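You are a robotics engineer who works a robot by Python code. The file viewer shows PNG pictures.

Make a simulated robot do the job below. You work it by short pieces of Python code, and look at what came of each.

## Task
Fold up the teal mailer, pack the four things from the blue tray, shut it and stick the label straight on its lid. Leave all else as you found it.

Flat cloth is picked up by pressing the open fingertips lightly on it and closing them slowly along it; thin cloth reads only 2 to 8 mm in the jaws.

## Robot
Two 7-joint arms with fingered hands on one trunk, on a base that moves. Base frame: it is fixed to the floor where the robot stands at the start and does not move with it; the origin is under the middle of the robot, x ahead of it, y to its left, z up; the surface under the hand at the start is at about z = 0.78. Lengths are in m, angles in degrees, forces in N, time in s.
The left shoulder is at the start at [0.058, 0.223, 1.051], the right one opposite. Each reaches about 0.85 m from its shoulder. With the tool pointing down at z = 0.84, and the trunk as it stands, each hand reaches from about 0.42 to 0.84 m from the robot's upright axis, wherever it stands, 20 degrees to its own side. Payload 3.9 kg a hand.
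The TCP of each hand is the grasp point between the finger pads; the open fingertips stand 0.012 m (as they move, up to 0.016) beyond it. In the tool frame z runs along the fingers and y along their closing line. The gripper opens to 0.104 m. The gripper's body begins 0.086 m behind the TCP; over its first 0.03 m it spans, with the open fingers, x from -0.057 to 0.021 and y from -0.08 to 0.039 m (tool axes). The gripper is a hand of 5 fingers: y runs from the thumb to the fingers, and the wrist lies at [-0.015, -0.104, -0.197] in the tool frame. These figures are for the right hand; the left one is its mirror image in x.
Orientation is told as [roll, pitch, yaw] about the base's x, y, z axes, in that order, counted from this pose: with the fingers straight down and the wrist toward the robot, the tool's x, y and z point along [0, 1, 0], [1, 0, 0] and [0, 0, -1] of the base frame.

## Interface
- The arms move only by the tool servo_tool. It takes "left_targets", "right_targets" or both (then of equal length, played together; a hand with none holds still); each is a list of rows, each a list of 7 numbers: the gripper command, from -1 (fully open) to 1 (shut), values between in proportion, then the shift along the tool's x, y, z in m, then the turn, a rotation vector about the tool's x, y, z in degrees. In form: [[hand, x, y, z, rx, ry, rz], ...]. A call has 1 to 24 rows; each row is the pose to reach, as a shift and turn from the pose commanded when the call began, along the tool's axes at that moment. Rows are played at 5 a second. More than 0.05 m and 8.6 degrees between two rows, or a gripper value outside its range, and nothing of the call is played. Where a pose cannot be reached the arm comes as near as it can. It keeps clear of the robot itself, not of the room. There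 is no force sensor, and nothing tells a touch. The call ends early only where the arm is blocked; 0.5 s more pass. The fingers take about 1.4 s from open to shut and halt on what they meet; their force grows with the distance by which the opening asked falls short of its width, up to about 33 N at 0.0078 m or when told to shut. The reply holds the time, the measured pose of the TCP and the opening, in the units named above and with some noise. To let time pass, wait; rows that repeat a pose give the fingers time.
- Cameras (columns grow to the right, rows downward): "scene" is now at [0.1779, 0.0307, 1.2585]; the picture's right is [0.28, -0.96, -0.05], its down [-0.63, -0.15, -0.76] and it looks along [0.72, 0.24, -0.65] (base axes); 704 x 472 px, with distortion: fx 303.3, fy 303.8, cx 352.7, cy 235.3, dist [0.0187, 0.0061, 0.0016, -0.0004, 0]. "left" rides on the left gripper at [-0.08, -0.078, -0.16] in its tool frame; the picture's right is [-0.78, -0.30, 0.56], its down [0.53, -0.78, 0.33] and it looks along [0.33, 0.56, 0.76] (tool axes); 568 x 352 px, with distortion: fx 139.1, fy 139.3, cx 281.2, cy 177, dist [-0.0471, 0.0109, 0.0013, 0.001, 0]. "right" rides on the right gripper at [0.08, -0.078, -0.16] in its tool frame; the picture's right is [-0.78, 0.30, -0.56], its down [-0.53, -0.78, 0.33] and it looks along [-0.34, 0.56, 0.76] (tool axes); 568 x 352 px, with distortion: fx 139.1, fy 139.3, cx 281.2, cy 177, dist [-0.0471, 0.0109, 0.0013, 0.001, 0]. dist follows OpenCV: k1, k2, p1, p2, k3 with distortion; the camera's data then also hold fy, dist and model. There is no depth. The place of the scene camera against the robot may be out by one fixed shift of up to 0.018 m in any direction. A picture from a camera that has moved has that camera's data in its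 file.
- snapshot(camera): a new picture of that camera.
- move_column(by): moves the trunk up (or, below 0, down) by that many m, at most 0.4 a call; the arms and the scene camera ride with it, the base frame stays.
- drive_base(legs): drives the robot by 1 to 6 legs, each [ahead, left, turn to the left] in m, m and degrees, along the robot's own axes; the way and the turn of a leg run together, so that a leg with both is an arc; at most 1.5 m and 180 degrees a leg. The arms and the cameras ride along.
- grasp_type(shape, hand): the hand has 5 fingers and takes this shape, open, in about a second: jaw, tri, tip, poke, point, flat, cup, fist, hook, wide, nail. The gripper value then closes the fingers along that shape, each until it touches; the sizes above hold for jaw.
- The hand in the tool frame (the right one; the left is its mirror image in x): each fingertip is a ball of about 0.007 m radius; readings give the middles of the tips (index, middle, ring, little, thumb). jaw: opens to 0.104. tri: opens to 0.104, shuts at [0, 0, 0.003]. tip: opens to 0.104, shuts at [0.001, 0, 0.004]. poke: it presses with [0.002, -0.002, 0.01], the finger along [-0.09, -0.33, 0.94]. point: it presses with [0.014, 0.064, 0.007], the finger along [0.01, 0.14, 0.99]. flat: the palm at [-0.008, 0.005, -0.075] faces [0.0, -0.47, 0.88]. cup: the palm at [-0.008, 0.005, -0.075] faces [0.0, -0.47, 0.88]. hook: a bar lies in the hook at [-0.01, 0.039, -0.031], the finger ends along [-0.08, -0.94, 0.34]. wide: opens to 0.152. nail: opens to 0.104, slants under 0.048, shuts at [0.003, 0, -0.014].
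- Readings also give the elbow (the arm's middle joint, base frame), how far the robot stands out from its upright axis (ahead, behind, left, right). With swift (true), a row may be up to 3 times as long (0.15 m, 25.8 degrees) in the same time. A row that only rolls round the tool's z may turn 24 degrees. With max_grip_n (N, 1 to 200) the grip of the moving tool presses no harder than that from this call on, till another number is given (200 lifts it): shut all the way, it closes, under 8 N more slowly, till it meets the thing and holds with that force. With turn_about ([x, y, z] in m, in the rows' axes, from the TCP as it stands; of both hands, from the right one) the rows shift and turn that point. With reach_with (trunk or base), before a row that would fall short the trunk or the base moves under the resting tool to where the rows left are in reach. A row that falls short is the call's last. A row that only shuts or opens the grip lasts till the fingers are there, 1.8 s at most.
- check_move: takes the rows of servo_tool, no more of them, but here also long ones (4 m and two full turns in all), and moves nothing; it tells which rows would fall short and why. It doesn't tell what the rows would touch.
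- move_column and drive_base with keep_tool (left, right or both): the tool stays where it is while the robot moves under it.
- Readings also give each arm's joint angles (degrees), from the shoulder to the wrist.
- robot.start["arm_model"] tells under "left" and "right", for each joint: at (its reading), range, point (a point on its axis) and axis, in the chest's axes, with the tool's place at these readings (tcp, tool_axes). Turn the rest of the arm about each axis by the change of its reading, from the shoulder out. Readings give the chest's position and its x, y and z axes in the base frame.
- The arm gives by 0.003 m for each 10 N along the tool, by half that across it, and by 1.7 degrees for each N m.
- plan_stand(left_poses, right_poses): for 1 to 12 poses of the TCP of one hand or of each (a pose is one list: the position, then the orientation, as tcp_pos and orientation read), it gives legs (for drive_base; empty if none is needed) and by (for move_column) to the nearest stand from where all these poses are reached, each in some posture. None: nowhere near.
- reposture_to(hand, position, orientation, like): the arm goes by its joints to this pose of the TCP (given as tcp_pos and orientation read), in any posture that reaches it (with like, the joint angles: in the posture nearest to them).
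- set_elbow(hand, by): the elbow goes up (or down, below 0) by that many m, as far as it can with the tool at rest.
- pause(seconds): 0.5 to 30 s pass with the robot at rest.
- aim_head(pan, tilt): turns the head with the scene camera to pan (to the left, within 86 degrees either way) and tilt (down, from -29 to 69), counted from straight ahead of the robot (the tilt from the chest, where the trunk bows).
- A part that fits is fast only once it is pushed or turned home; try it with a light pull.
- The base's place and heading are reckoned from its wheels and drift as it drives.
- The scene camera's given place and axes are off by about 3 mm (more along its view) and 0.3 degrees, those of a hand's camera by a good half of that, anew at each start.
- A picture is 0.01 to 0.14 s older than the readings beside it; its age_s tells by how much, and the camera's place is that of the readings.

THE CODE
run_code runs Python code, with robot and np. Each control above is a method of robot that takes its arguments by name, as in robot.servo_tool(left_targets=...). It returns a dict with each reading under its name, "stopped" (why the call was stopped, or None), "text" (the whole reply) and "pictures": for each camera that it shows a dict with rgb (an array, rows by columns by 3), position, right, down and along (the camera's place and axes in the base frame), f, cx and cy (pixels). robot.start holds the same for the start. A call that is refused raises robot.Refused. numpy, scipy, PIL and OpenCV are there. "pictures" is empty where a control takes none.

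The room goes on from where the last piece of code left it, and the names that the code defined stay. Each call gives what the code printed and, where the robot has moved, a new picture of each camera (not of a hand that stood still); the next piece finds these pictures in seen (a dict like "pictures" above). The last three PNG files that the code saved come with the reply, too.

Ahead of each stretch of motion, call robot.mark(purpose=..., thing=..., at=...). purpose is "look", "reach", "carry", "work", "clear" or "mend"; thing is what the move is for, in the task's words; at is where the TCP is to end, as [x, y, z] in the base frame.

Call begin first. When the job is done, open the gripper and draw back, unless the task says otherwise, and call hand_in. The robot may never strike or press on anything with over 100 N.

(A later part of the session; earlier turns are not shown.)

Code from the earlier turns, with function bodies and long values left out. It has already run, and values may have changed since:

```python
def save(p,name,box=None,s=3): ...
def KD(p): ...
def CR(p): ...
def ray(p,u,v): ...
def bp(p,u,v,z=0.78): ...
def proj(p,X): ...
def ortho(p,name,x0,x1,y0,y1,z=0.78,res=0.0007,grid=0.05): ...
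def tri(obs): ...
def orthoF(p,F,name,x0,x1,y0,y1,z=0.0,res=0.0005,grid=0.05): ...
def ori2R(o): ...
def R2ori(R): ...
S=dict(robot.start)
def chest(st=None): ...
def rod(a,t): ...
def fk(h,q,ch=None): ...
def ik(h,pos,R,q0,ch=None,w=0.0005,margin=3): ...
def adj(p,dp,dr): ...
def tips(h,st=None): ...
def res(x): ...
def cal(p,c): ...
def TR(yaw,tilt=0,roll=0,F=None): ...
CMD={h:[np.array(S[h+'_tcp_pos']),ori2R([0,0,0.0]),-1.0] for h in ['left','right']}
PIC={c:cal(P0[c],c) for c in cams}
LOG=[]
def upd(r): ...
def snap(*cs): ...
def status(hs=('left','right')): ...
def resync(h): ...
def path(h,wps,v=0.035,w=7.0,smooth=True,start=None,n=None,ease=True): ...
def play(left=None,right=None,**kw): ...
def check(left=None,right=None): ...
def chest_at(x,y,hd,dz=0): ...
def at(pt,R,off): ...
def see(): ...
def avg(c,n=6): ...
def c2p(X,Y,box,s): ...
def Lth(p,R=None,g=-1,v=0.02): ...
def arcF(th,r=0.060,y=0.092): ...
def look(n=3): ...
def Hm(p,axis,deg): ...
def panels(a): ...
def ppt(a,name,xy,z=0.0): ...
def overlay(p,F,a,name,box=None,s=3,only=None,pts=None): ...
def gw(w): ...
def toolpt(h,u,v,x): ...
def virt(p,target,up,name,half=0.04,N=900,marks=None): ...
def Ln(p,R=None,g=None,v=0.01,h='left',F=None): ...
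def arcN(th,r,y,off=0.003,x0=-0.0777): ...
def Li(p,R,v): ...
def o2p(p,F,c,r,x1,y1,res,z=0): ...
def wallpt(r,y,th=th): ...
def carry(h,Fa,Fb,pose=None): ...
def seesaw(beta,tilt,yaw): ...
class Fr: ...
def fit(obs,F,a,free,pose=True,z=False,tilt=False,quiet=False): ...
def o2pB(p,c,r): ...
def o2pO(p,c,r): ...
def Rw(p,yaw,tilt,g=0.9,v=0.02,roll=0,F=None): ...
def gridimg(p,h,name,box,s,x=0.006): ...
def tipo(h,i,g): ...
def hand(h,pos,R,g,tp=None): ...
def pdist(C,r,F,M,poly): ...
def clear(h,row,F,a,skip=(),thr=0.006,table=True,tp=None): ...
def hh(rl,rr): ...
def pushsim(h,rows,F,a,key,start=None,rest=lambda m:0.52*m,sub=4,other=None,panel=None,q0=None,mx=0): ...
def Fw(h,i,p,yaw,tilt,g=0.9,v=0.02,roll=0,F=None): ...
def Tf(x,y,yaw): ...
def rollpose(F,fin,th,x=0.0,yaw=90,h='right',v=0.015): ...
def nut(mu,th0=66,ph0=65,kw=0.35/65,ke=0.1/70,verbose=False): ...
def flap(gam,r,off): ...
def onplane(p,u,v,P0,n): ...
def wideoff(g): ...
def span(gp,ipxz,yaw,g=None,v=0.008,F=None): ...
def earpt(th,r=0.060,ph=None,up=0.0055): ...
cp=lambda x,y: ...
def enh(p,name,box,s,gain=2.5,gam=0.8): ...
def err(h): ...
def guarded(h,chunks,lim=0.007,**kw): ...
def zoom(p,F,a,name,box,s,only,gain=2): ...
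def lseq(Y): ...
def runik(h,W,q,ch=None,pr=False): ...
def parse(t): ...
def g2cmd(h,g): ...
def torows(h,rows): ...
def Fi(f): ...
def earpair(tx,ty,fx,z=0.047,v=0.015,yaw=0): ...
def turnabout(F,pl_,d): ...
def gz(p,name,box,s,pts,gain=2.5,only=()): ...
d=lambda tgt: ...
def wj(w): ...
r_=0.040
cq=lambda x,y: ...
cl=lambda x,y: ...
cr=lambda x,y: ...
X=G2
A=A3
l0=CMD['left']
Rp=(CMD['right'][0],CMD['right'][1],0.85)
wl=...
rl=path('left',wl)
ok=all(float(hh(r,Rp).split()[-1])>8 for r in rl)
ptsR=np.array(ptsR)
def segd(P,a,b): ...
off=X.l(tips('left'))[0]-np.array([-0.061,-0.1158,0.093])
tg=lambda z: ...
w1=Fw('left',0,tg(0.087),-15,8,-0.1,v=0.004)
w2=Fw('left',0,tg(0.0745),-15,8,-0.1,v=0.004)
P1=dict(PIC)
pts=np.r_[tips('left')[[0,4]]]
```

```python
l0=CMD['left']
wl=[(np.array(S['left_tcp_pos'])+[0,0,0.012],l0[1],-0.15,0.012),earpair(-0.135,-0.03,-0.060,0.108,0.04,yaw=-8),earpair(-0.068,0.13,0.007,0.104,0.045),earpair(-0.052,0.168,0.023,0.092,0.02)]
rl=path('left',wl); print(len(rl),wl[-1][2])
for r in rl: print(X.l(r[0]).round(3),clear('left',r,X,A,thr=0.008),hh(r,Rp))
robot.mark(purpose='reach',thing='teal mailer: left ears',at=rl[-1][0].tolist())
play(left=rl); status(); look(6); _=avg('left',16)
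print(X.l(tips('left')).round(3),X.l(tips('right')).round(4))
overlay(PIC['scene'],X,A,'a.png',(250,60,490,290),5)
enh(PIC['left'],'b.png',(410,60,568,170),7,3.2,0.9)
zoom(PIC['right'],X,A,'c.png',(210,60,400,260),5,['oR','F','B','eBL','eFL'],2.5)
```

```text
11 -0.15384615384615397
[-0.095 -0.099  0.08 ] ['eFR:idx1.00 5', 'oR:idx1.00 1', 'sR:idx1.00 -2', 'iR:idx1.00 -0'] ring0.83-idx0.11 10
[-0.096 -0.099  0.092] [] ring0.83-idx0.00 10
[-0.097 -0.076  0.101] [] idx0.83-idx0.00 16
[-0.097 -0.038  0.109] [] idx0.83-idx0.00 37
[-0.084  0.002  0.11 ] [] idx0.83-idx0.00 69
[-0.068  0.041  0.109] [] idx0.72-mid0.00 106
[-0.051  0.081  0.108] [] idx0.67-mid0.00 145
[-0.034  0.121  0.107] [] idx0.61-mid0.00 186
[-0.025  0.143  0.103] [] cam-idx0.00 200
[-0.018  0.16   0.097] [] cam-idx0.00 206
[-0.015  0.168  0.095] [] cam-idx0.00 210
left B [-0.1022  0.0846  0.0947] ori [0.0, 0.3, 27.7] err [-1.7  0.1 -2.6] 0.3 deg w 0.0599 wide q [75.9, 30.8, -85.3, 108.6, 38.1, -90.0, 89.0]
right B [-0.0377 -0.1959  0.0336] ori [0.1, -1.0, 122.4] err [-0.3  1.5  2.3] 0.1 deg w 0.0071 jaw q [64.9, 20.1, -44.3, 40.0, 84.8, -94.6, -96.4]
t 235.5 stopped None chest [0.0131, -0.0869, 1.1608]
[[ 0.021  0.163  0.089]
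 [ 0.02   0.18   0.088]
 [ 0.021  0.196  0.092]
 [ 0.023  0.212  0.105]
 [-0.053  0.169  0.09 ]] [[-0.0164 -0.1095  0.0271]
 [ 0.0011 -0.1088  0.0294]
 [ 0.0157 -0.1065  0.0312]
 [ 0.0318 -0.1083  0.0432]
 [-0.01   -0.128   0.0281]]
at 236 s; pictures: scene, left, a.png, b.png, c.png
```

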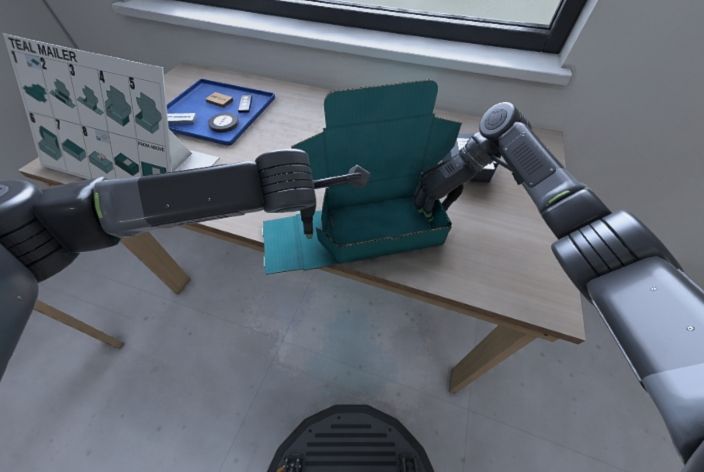

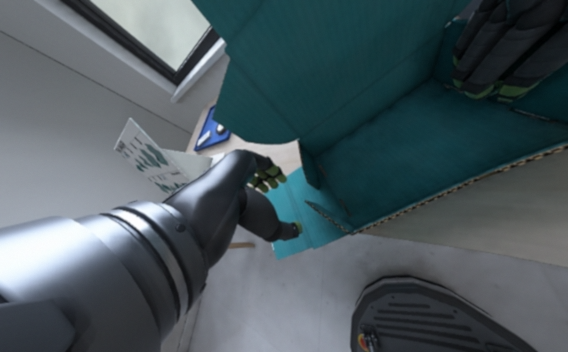

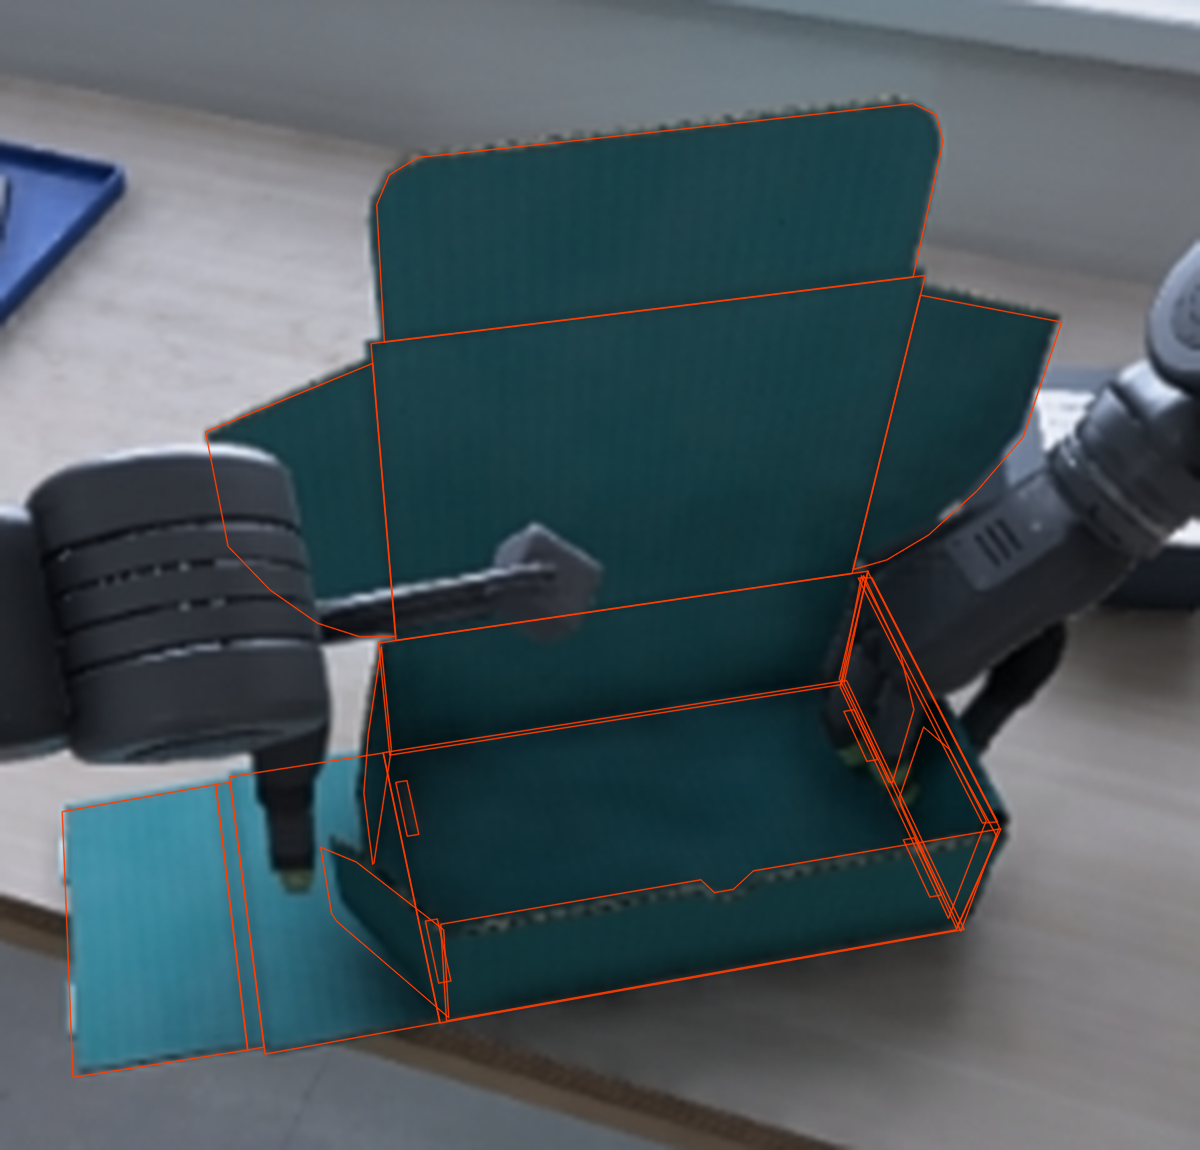

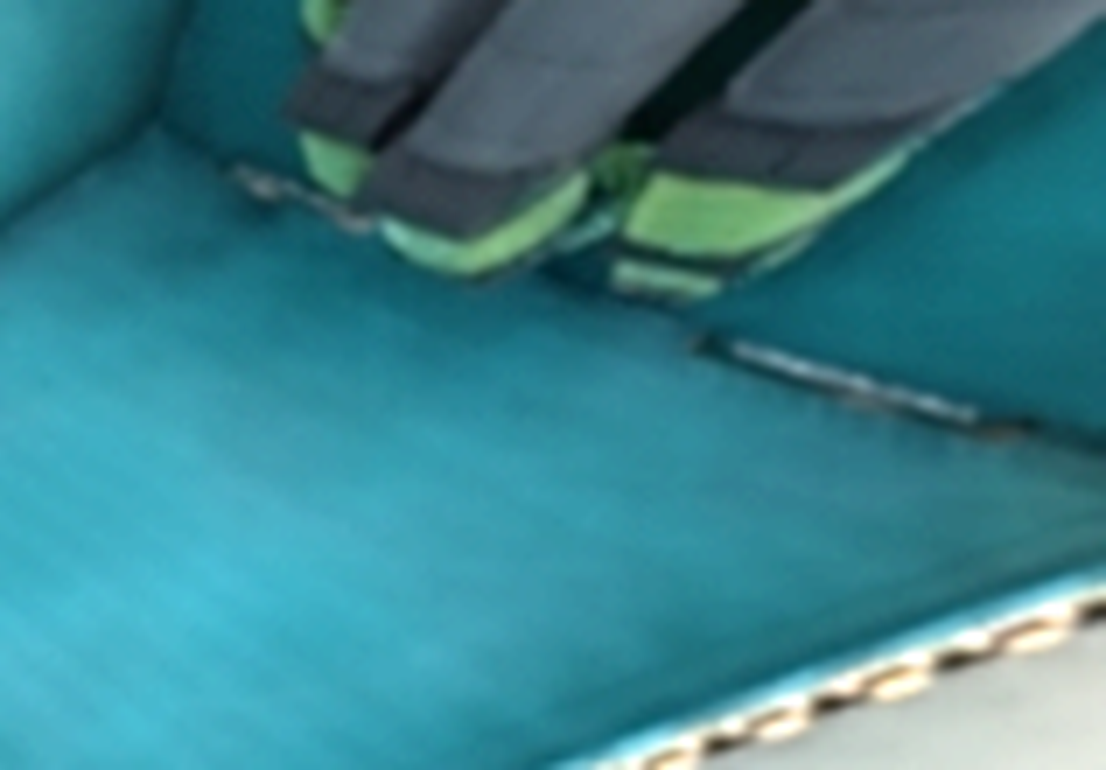

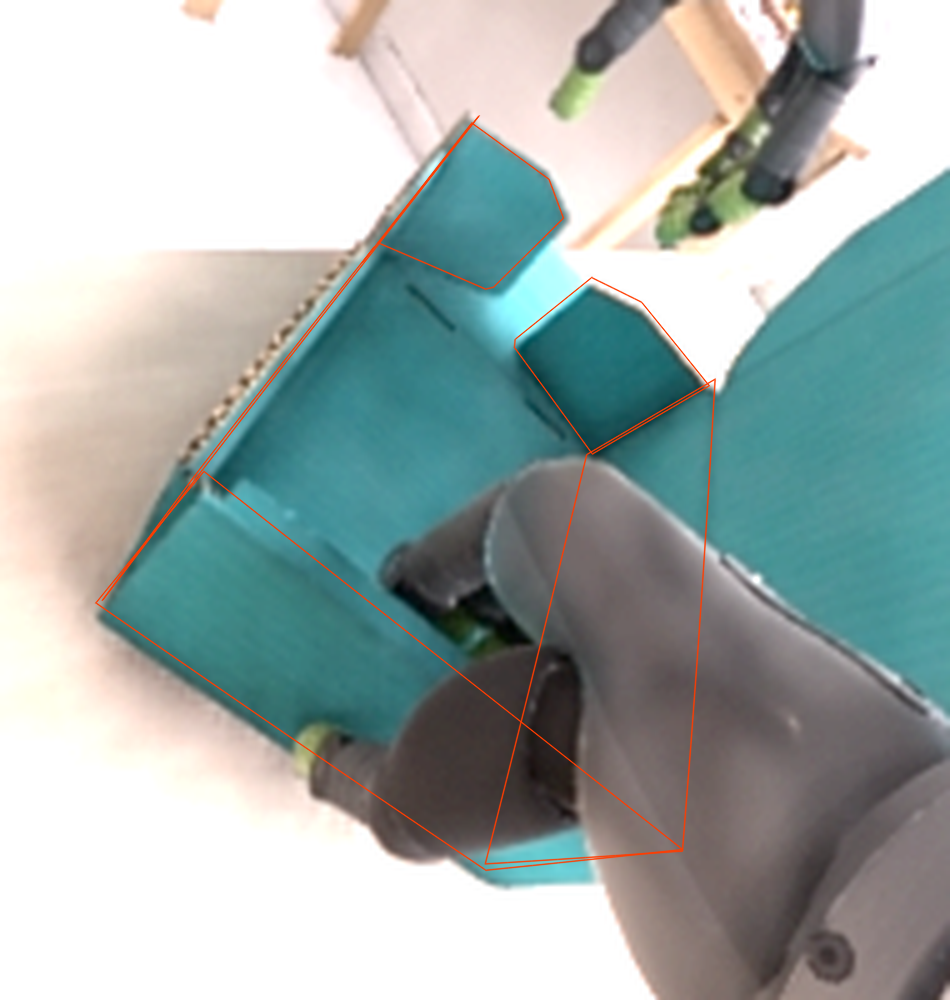

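```python
r0=CMD['right']
rr=path('right',[(r0[0]+X.R@np.array([0,0.001,0.006]),r0[1],0.4)],n=3,ease=False)
robot.mark(purpose='clear',thing='teal mailer: let go of the right wall',at=rr[-1][0].tolist())
play(right=rr,max_grip_n=200); status(); look(6); _=avg('left',16)
print(X.l(tips('right')).round(4))
overlay(PIC['scene'],X,A,'a.png',(250,60,490,290),5)
enh(PIC['left'],'b.png',(410,60,568,170),7,3.2,0.9)
zoom(PIC['right'],X,A,'c.png',(210,60,400,260),5,['oR','F','B','eBL','eFL'],2.5)
```

```text
left B [-0.1011  0.0833  0.0963] ori [0.0, 0.3, 27.7] err [-0.3 -0.8 -1. ] 0.3 deg w 0.0599 wide q [76.0, 30.7, -85.3, 108.4, 38.1, -89.9, 88.9]
right B [-0.0379 -0.1952  0.0358] ori [0.1, -1.0, 122.4] err [-0.2  1.2 -1.5] 0.1 deg w 0.0295 jaw q [64.6, 20.5, -44.1, 41.3, 84.8, -94.8, -95.5]
t 237.4 stopped None chest [0.0131, -0.087, 1.1608]
[[-0.0176 -0.0975  0.0305]
 [-0.0016 -0.0962  0.0309]
 [ 0.0164 -0.096   0.0335]
 [ 0.0294 -0.0913  0.0453]
 [-0.01   -0.1325  0.0322]]
at 238 s; pictures: scene, right, a.png, b.png, c.png
```

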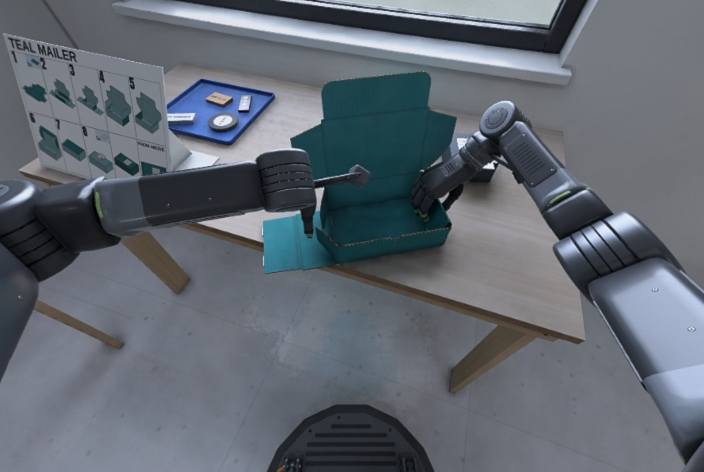

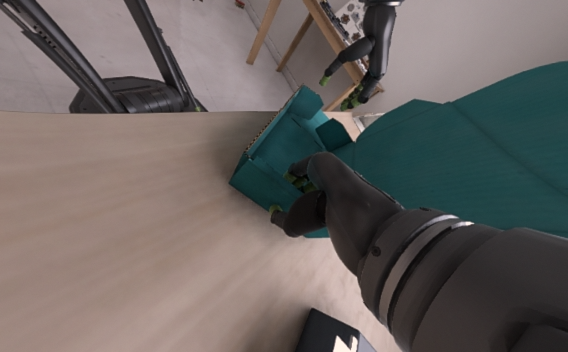

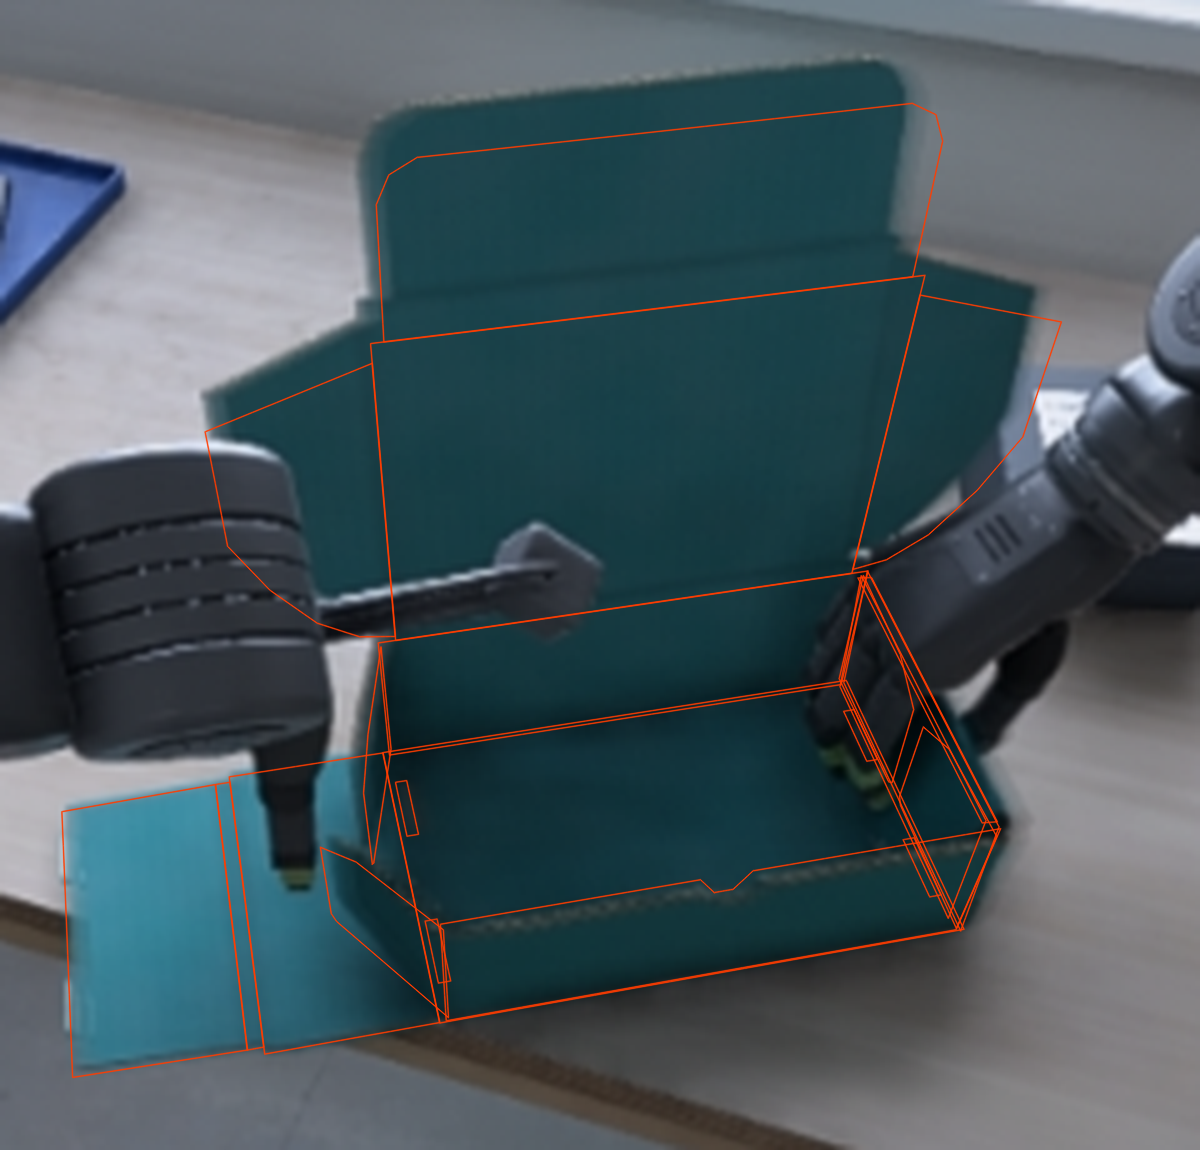

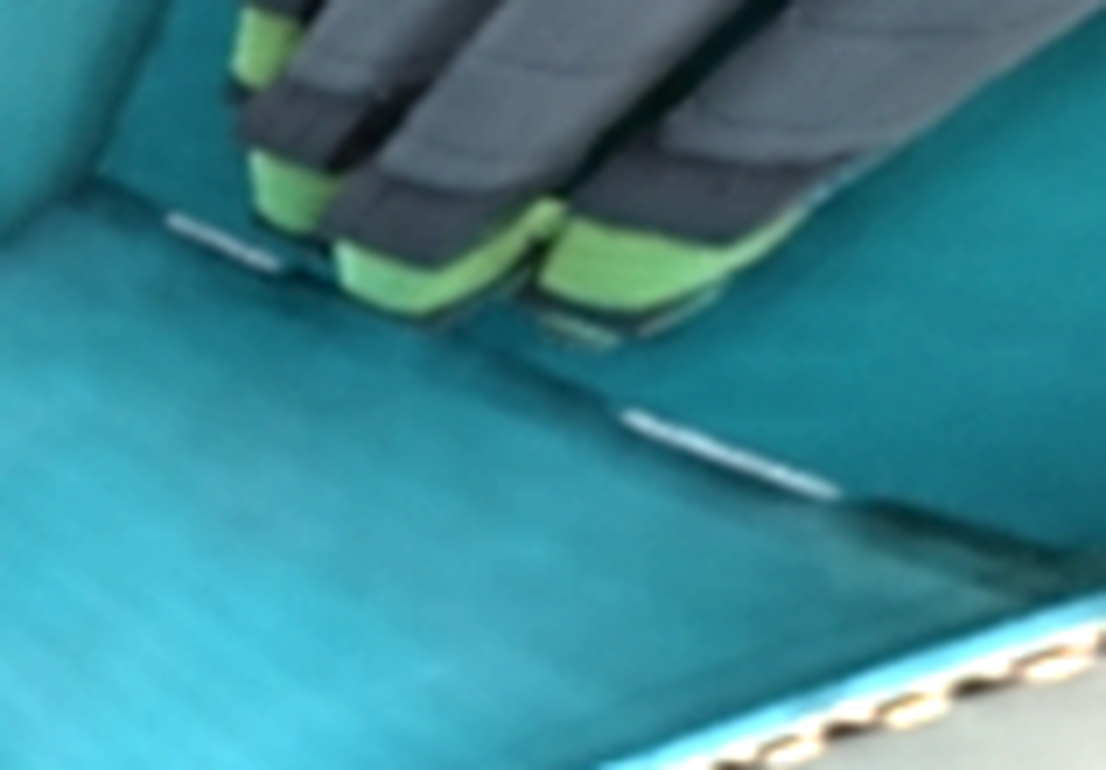

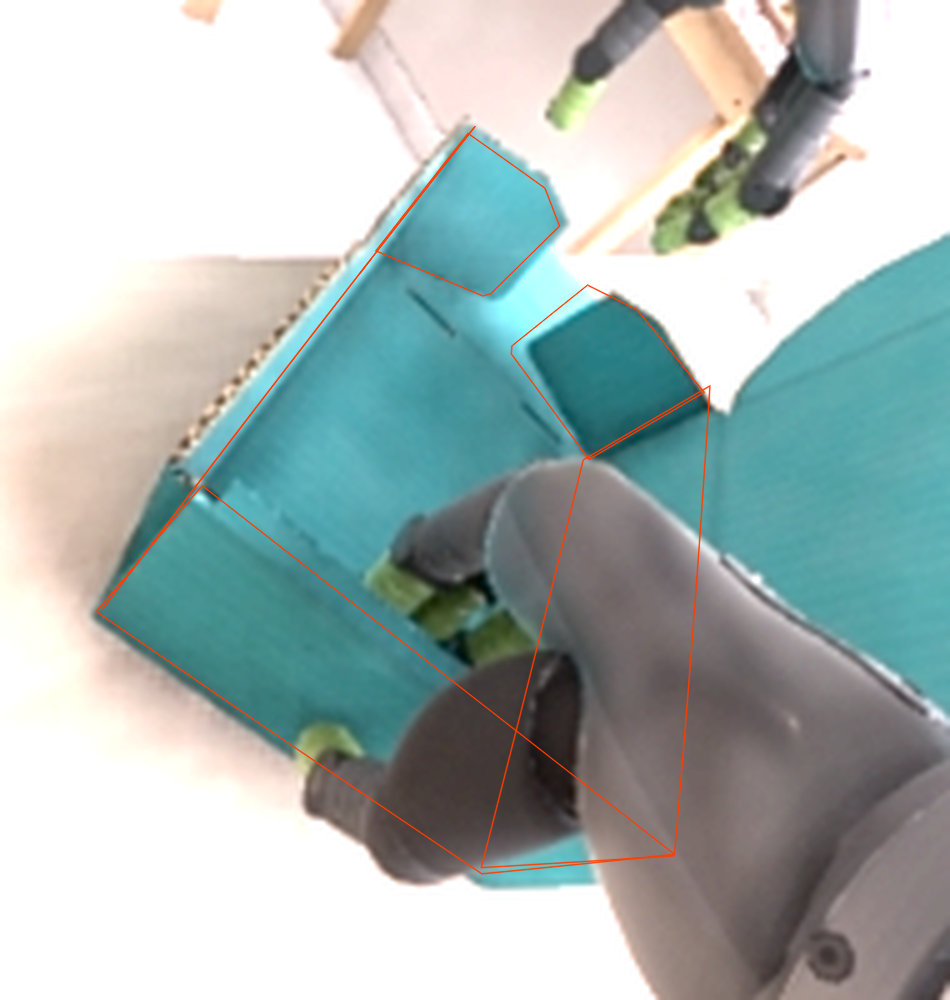

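```python
for t in LOG:
    d=parse(t)
    for h in ('left','right'):
        try:
            tp=tips(h,d); z=tp[:,2]-0.7823
            if z.min()<0.012 and z.min()>-0.004: print(d['time'],h,d[h+'_shape'],d[h+'_orientation'],(z*1000).round(1))
        except Exception as e: pass
for t in LOG[-12:]:
    d=parse(t); print(d['time'],(tips('left',d)[0,2]-0.7823).round(4),(tips('right',d)[:,2]-0.7823).round(4),d['chest position'])
print(set(l.split(':')[0] for t in LOG for l in t.split('\n')))
```

```text
8.8 right jaw [0.1, -0.2, 60.7] [ 8.6  8.4 12.4 24.5 10.1]
11.6 right jaw [0.1, -0.4, 60.7] [ 8.1  7.9 11.9 24.1  9. ]
15.9 right jaw [-0.1, -0.2, 66.2] [ 9.8  8.1 12.2 24.4  8.8]
21.1 right flat [-0.2, 17.2, 82.4] [ 9.7  6.4 12.  27.4 45.7]
26.3 right jaw [-0.4, -1.1, 90.1] [ 9.8  9.4 12.9 31.4  8.9]
28.6 left nail [0.1, -6.4, 1.8] [10.6 39.7 48.9 54.8  6.5]
28.6 right jaw [-0.5, -1.2, 90.0] [10.   8.9 13.2 31.7  9.7]
31.1 right jaw [-0.5, -1.2, 89.9] [ 9.8  7.9 13.  31.5  8.1]
34.7 left nail [-0.1, 8.9, 0.1] [ 5.2 41.1 51.1 57.1 15. ]
34.7 right jaw [-0.5, -1.2, 90.2] [ 9.9  8.1 13.1 31.6  9.2]
36.8 left nail [-0.1, 8.7, 8.2] [ 4.9 41.4 51.4 57.4 15.2]
36.8 right jaw [-0.4, -1.3, 90.2] [10.1  8.3 13.3 31.7  8.9]
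41.4 right jaw [-0.4, -1.1, 97.5] [ 9.1  7.3 12.2 30.7  8.2]
44.7 right jaw [-0.4, -1.1, 97.2] [ 8.6  6.7 11.7 30.2  7.4]
47.2 right jaw [-0.2, -1.6, 97.7] [10.5  7.7 13.6 31.9  8.7]
51.6 right jaw [-0.3, -1.4, 97.7] [ 9.6  8.1 12.7 31.1  8.4]
54.7 right jaw [-0.5, -1.2, 97.4] [ 9.   7.1 12.2 30.7  7.9]
55.9 right jaw [-0.5, -1.5, 97.2] [ 9.5  7.6 12.7 31.2  7.8]
73.8 left jaw [7.5, -49.9, -13.5] [ 6.5  6.7  8.4 17.5 -2. ]
142.3 left jaw [0.0, -4.7, -9.2] [ 8.2  9.7 12.1 27.2  0.7]
145.4 left jaw [0.1, -4.7, -9.1] [ 8.8  9.6 12.7 27.9  1.3]
148.8 left jaw [0.1, -4.8, -9.1] [ 7.9  8.  11.8 27.   0.2]
151.9 left jaw [0.0, -1.6, -8.8] [ 7.2  7.9 11.7 21.6  7.3]
153.7 left jaw [-0.1, -1.9, -9.0] [ 7.4  8.5 11.7 24.1  7.6]
155.4 left jaw [-0.1, -1.9, -9.0] [ 8.6  8.5 11.7 24.1  7.6]
211.1 0.087 [0.0232 0.0227 0.0259 0.0374 0.0247] [0.0133, -0.0883, 1.1605]
212.8 0.0893 [0.0252 0.0251 0.0287 0.0405 0.0261] [0.0142, -0.0874, 1.1593]
214.0 0.0848 [0.0249 0.0243 0.0279 0.0397 0.0253] [0.0122, -0.0884, 1.1601]
217.2 0.0947 [0.0252 0.0257 0.0309 0.0426 0.026 ] [0.0137, -0.0854, 1.1589]
219.5 0.0848 [0.0259 0.0256 0.0305 0.0414 0.0279] [0.0132, -0.0862, 1.1608]
222.6 0.0732 [0.0253 0.0258 0.0304 0.042  0.0271] [0.0135, -0.0875, 1.1593]
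225.7 0.0669 [0.0251 0.0262 0.0285 0.0414 0.0283] [0.0137, -0.0862, 1.1595]
229.2 0.0922 [0.0259 0.0264 0.0298 0.0411 0.0273] [0.0138, -0.0876, 1.1606]
230.9 0.0856 [0.0242 0.0262 0.0274 0.0392 0.0263] [0.0126, -0.0871, 1.1615]
232.5 0.0859 [0.0242 0.0266 0.0284 0.0403 0.0252] [0.0136, -0.0869, 1.1609]
235.5 0.0889 [0.0271 0.0294 0.0312 0.0432 0.0281] [0.0131, -0.0869, 1.1608]
237.4 0.0905 [0.0305 0.0309 0.0335 0.0453 0.0322] [0.0131, -0.087, 1.1608]
{'stands out', 'left_fingertips', 'left_shape', 'left_orientation', 'left_elbow', 'right_shape', 'right_elbow', 'trunk travel left (down, up)', "left joints allow a turn about the tool's z of", 'time', 'head pan, tilt', 'right_tcp_pos', 'left_joint angles', "right joints allow a turn about the tool's z of", 'chest position', 'left_tcp_pos', 'chest axes', 'right_joint angles', 'right_orientation', 'right_fingertips', 'right_width', 'left_width', 'robot x, y, heading'}
at 238 s; pictures: none, as the robot has not moved
```

```python
look(4)
p=PIC['scene']; pl=PIC['left']; pr=PIC['right']
overlay(PIC['scene'],X,dict(A,B=81,F=84),'a.png',(250,60,490,290),5,only=['dL','dR','lid','F','iL','eFL','eBL'])
zoom(pl,X,dict(A,B=81,F=84),'b.png',(200,40,568,340),3.2,['F','B','eFL','eBL','iL','dL'],2.5)
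zoom(pr,X,dict(A,B=81,F=84),'c.png',(210,60,400,260),5,['oR','F','B','eBL','eFL'],2.5)
aR=dict(A,oR=90,sR=85,iR=95,B=89,F=89)
Rp=(X.w((-0.004,-0.1178,0.034)),TR(93,1,0,X),0.85)
for yaw,tilt,g in [(-15,35,0.5),(-15,28,0.5),(-10,25,0.4),(-15,20,0.3),(-25,30,0.4)]:
    w=Fw('left',4,(-0.0895,-0.1,0.06),yaw,tilt,g); tp=X.l(w[0]+np.array([tipo('left',i,g) for i in range(5)])@w[1].T)
    w=(w[0]+X.R@np.array([0,-0.1148-tp[0,1],0.084-tp[0,2]]),)+w[1:]; tp=X.l(w[0]+np.array([tipo('left',i,g) for i in range(5)])@w[1].T)
    q,e,ea,pts=ik('left',w[0],w[1],S['left_joint angles']); cam=w[0]+w[1]@np.array([-0.08,-0.078,-0.16])
    print(yaw,tilt,g,hh(w,Rp),clear('left',w,X,aR,thr=0.003),round(e*1000),q.round().astype(int),tp[[0,4]].round(3).tolist(),min(round(segd(cam,ptsR[i],ptsR[i+1]),3) for i in range(len(ptsR)-1)))
```

```text
-15 35 0.5 ring0.83-idx0.11 19 ['F:th1.00 -0', 'sR:idx1.00 0', 'iR:idx1.00 2'] 0 [  72  -13 -106   78    0  -89  105] [[-0.058, -0.115, 0.084], [-0.089, -0.1, 0.061]] 0.097
-15 28 0.5 ring0.83-idx0.11 15 ['F:th1.00 -0', 'sR:idx1.00 0', 'iR:idx1.00 2'] 0 [  73  -12 -102   78    7  -87  100] [[-0.056, -0.115, 0.084], [-0.089, -0.1, 0.066]] 0.081
-10 25 0.4 ring0.83-idx0.11 10 ['F:th1.00 -0', 'sR:idx1.00 0', 'iR:idx1.00 2'] 0 [  73  -15 -100   74   11  -89  101] [[-0.049, -0.115, 0.084], [-0.089, -0.102, 0.065]] 0.065
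-15 20 0.3 ring0.83-idx0.11 2 ['F:th1.00 -0', 'sR:idx1.00 0', 'iR:idx1.00 2'] 0 [ 74 -12 -98  77  16 -84  95] [[-0.044, -0.115, 0.084], [-0.089, -0.096, 0.067]] 0.07
-25 30 0.4 ring0.83-idx0.11 10 ['F:th1.00 -0', 'sR:idx1.00 0', 'iR:idx1.00 2'] 0 [  72   -6 -102   85    2  -79   97] [[-0.055, -0.115, 0.084], [-0.089, -0.092, 0.062]] 0.111
at 238 s; pictures: a.png, b.png, c.png
```

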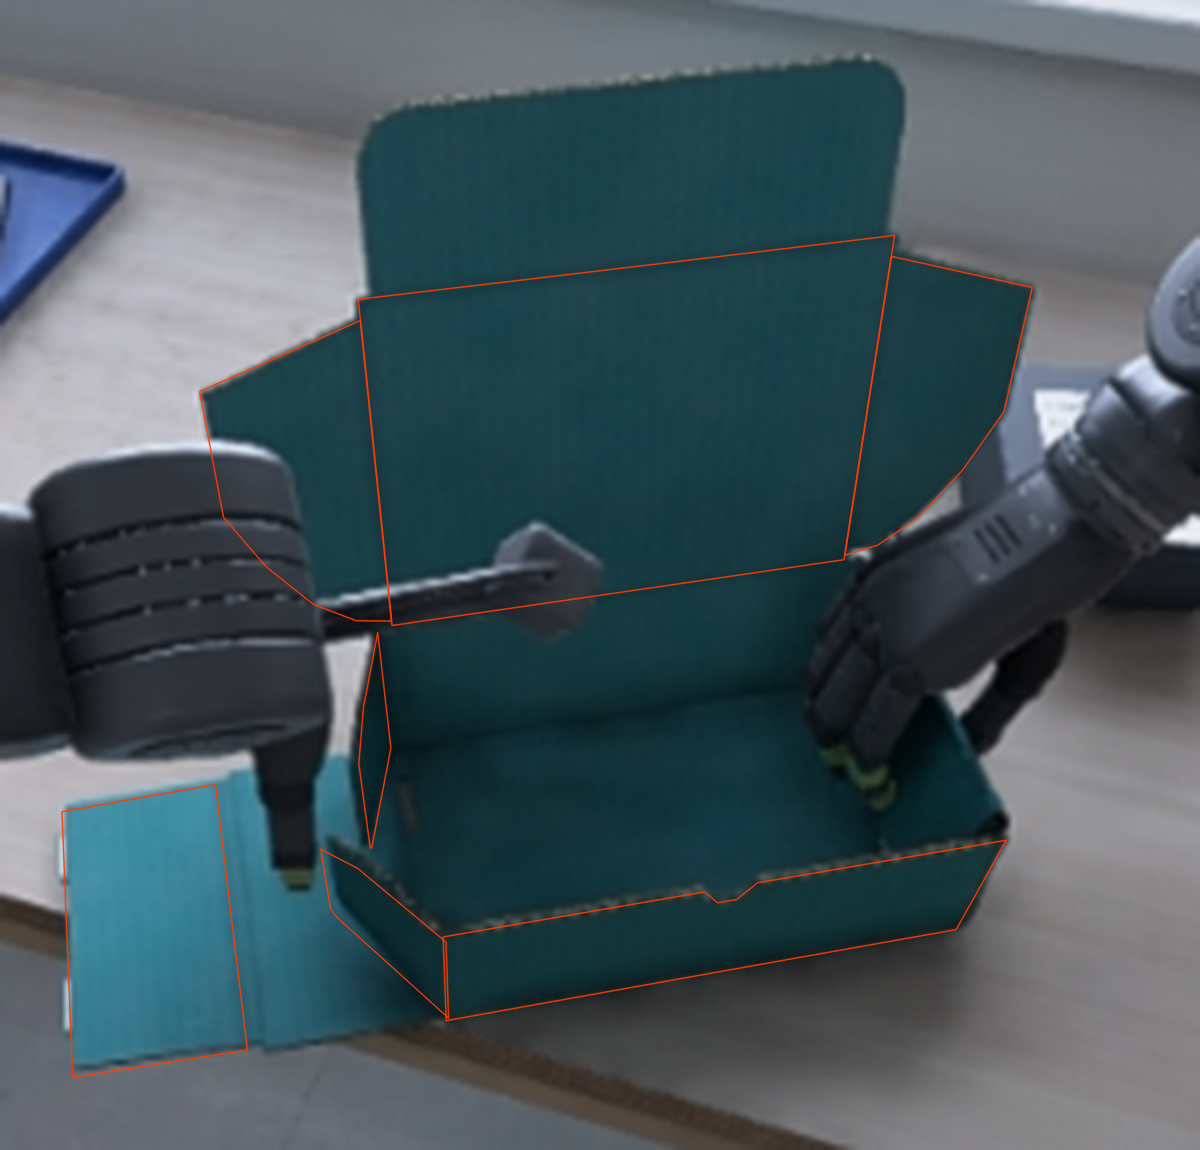

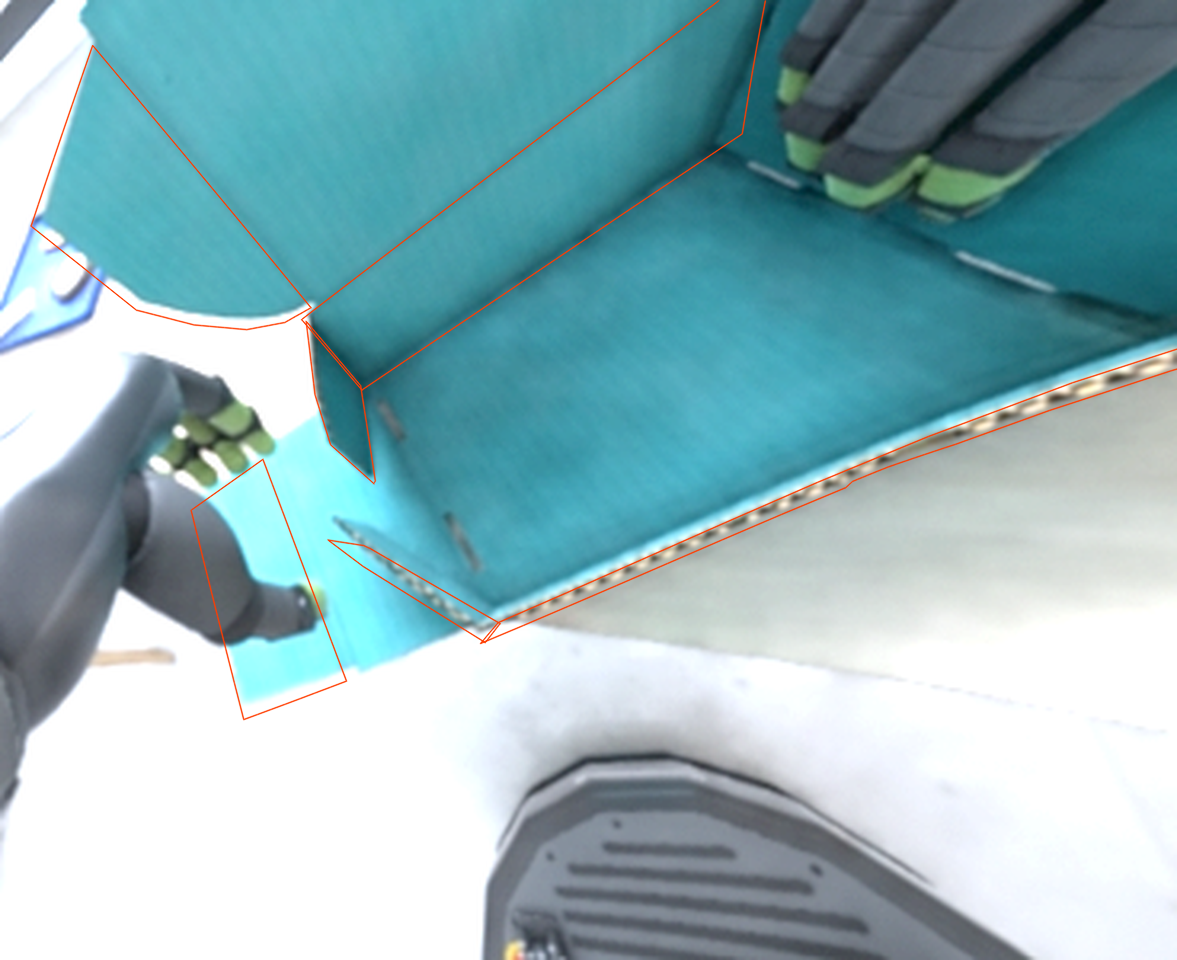

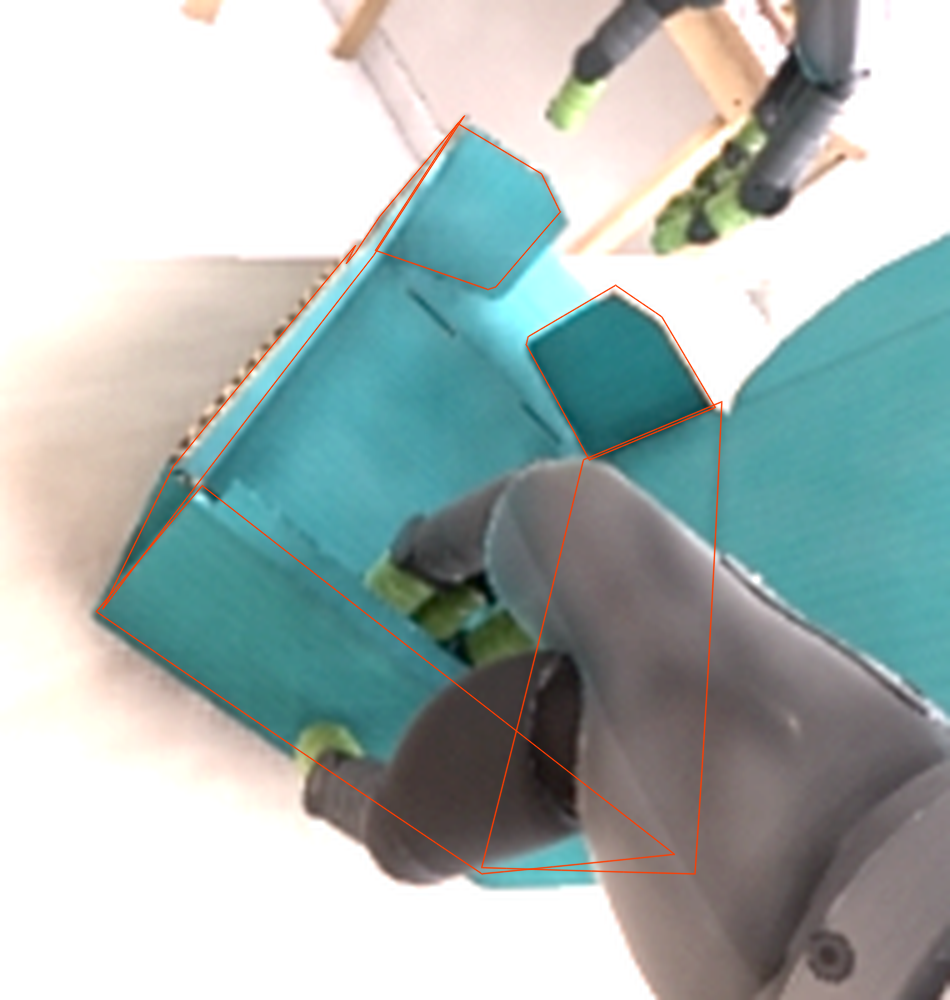

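```python
cq=lambda x,y:c2p(x,y,(250,60),5); cl=lambda x,y:c2p(x,y,(200,40),3.2); cr=lambda x,y:c2p(x,y,(210,60),5)
obs=[(p,cq(199,392),'dL',(0.279,0.175)),(p,cq(1035,286),'dR',(0.279,-0.175)),(p,cq(898,236),'lid',(0.3085,-0.109)),(p,cq(355,298),'lid',(0.3085,0.109)),(p,cq(965,925),'base',(-0.079,-0.121,-0.003)),(p,cq(724,900),'F',(-0.1435,0.0,-0.0015)),(p,cq(266,1051),'oL',(-0.079,0.1955)),(p,cq(76,1071),'iL',(-0.0735,0.2755)),(p,cq(62,806),'iL',(0.0735,0.2755)),(p,cq(407,807),'base',(0.042,0.114)),(p,cq(327,838),'eFL',(-0.1355,0.1916)),
(pl,cl(247,707),'iL',(-0.0735,0.2755)),(pl,cl(312,310),'B',(0.1545,0.117)),(pl,cl(393,421),'base',(0.042,0.114)),(pl,cl(463,541),'base',(-0.042,0.114)),(pl,cl(373,484),'eBL',(0.0855,0.1916)),(pl,cl(332,517),'eFL',(-0.1355,0.1916)),
(pr,cr(94,617),'base',(-0.079,-0.121,-0.003)),(pr,cr(487,886),'base',(0.079,-0.121,-0.003)),(pr,cr(466,120),'F',(-0.1545,0.117,-0.0015)),(pr,cr(528,346),'eBL',(0.0845,0.1905)),(pr,cr(614,292),'eBL',(0.1355,0.1916,-0.0015)),(pr,cr(493,300),'eFL',(-0.0845,0.1905)),(pr,cr(568,222),'eFL',(-0.1355,0.1916)),(pr,cr(728,414),'B',(0.1545,0.117)),(pr,cr(168,463),'F',(-0.1545,-0.117,-0.0015))]
X,A=fit(obs,X,dict(A,B=81,F=84),['B','F','lid','eBL','eFL'])
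th=A['B']; c=np.array([0.0015,0,0]); gp=earpt(90,r_)+[0,0,-0.004]+c
wa=[wj(w) for w in [span(earpt(th,r_)+[-0.014,0.010,0.022],(-0.10,0.100),10,-0.85,v=0.025),span(earpt(th,r_)+c+[-0.003,0,0.009],(-0.09,0.093),12,-1,v=0.01)]]
wl=[wj(w) for w in [span(earpt(th,r_)+c+[0,0,-0.002],(-0.09,0.090),12,-1,v=0.004),span(earpt(86,r_)+c+[0,0,-0.003],(-0.095,0.089),12,-1,v=0.003),span(gp,(-0.10,0.088),12,-1,v=0.003)]]
ra=path('left',wa); rl=path('left',wl,start=ra[-1])
robot.mark(purpose='mend',thing='teal mailer: hold the back wall upright',at=rl[-1][0].tolist())
play(left=ra+rl); status(); look(4)
print(X.l(tips('left')).round(3),X.l(tips('right')).round(3))
a=dict(A,B=90); pts=tips('left')[[0,1,4]]
overlay(PIC['scene'],X,a,'a.png',(250,60,490,290),4,only=['dL','dR','lid','F','iL','eFL','eBL'])
zoom(PIC['right'],X,a,'c.png',(210,60,400,260),5,['oR','F','B','eBL','eFL'],2.5)
```

```text
pose [ 0.5764 -0.0055  0.7823] T [ 0.1307 -0.0975  0.    ] yaw 27.20 pitch 0.0 roll 0.0 {'B': 82.3, 'F': 83.6, 'lid': 0.3, 'eBL': 73.6, 'eFL': 60.1} res [1.0, -0.9, 0.5, 0.3, 0.3, -0.3, 1.6, -0.4, -0.2, 0.9, 0.8, 0.1, -0.2, -1.0, -0.4, -0.6, 0.7, -0.4, 0.5, -1.0, 1.1, -0.7, -1.4, 1.3, -2.8, 1.7, -1.1, 0.6, -0.4, 1.3, -0.2, -1.4, 0.3, 1.7, -0.1, 1.4, -1.7, 0.2, -0.0, -0.2, 0.3, -0.0, 0.6, -0.4, 1.4, 0.1, -0.0, 0.6, -0.8, -1.6, 0.4, 0.8]
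g -0.85 tilt 5.0 ip [-0.0991  0.1118  0.1   ]
g -1.00 tilt 0.8 ip [-0.092   0.0955  0.0931]
g -1.00 tilt -2.3 ip [-0.0885  0.0957  0.0899]
g -1.00 tilt -3.1 ip [-0.093   0.0957  0.0888]
g -1.00 tilt -4.1 ip [-0.0976  0.0958  0.0878]
left B [-0.1076  0.0209  0.0663] ori [-0.1, 3.3, 39.1] err [0.1 0.2 2.6] 0.8 deg w 0.1519 wide q [72.3, 16.4, -84.6, 97.0, 37.1, -98.6, 100.0]
right B [-0.0385 -0.1964  0.0368] ori [-0.1, -1.2, 122.5] err [-0.4 -0.1 -0.5] 0.2 deg w 0.0228 jaw q [64.8, 20.5, -44.1, 41.2, 84.8, -95.0, -95.5]
t 240.9 stopped None chest [0.0135, -0.0877, 1.1595]
[[ 0.046  0.12   0.074]
 [ 0.042  0.137  0.073]
 [ 0.039  0.153  0.076]
 [ 0.029  0.17   0.097]
 [-0.118  0.091  0.084]] [[-0.021 -0.099  0.032]
 [-0.003 -0.099  0.031]
 [ 0.013 -0.1    0.035]
 [ 0.028 -0.099  0.047]
 [-0.01  -0.139  0.03 ]]
at 241 s; pictures: scene, right, left, a.png, c.png
```

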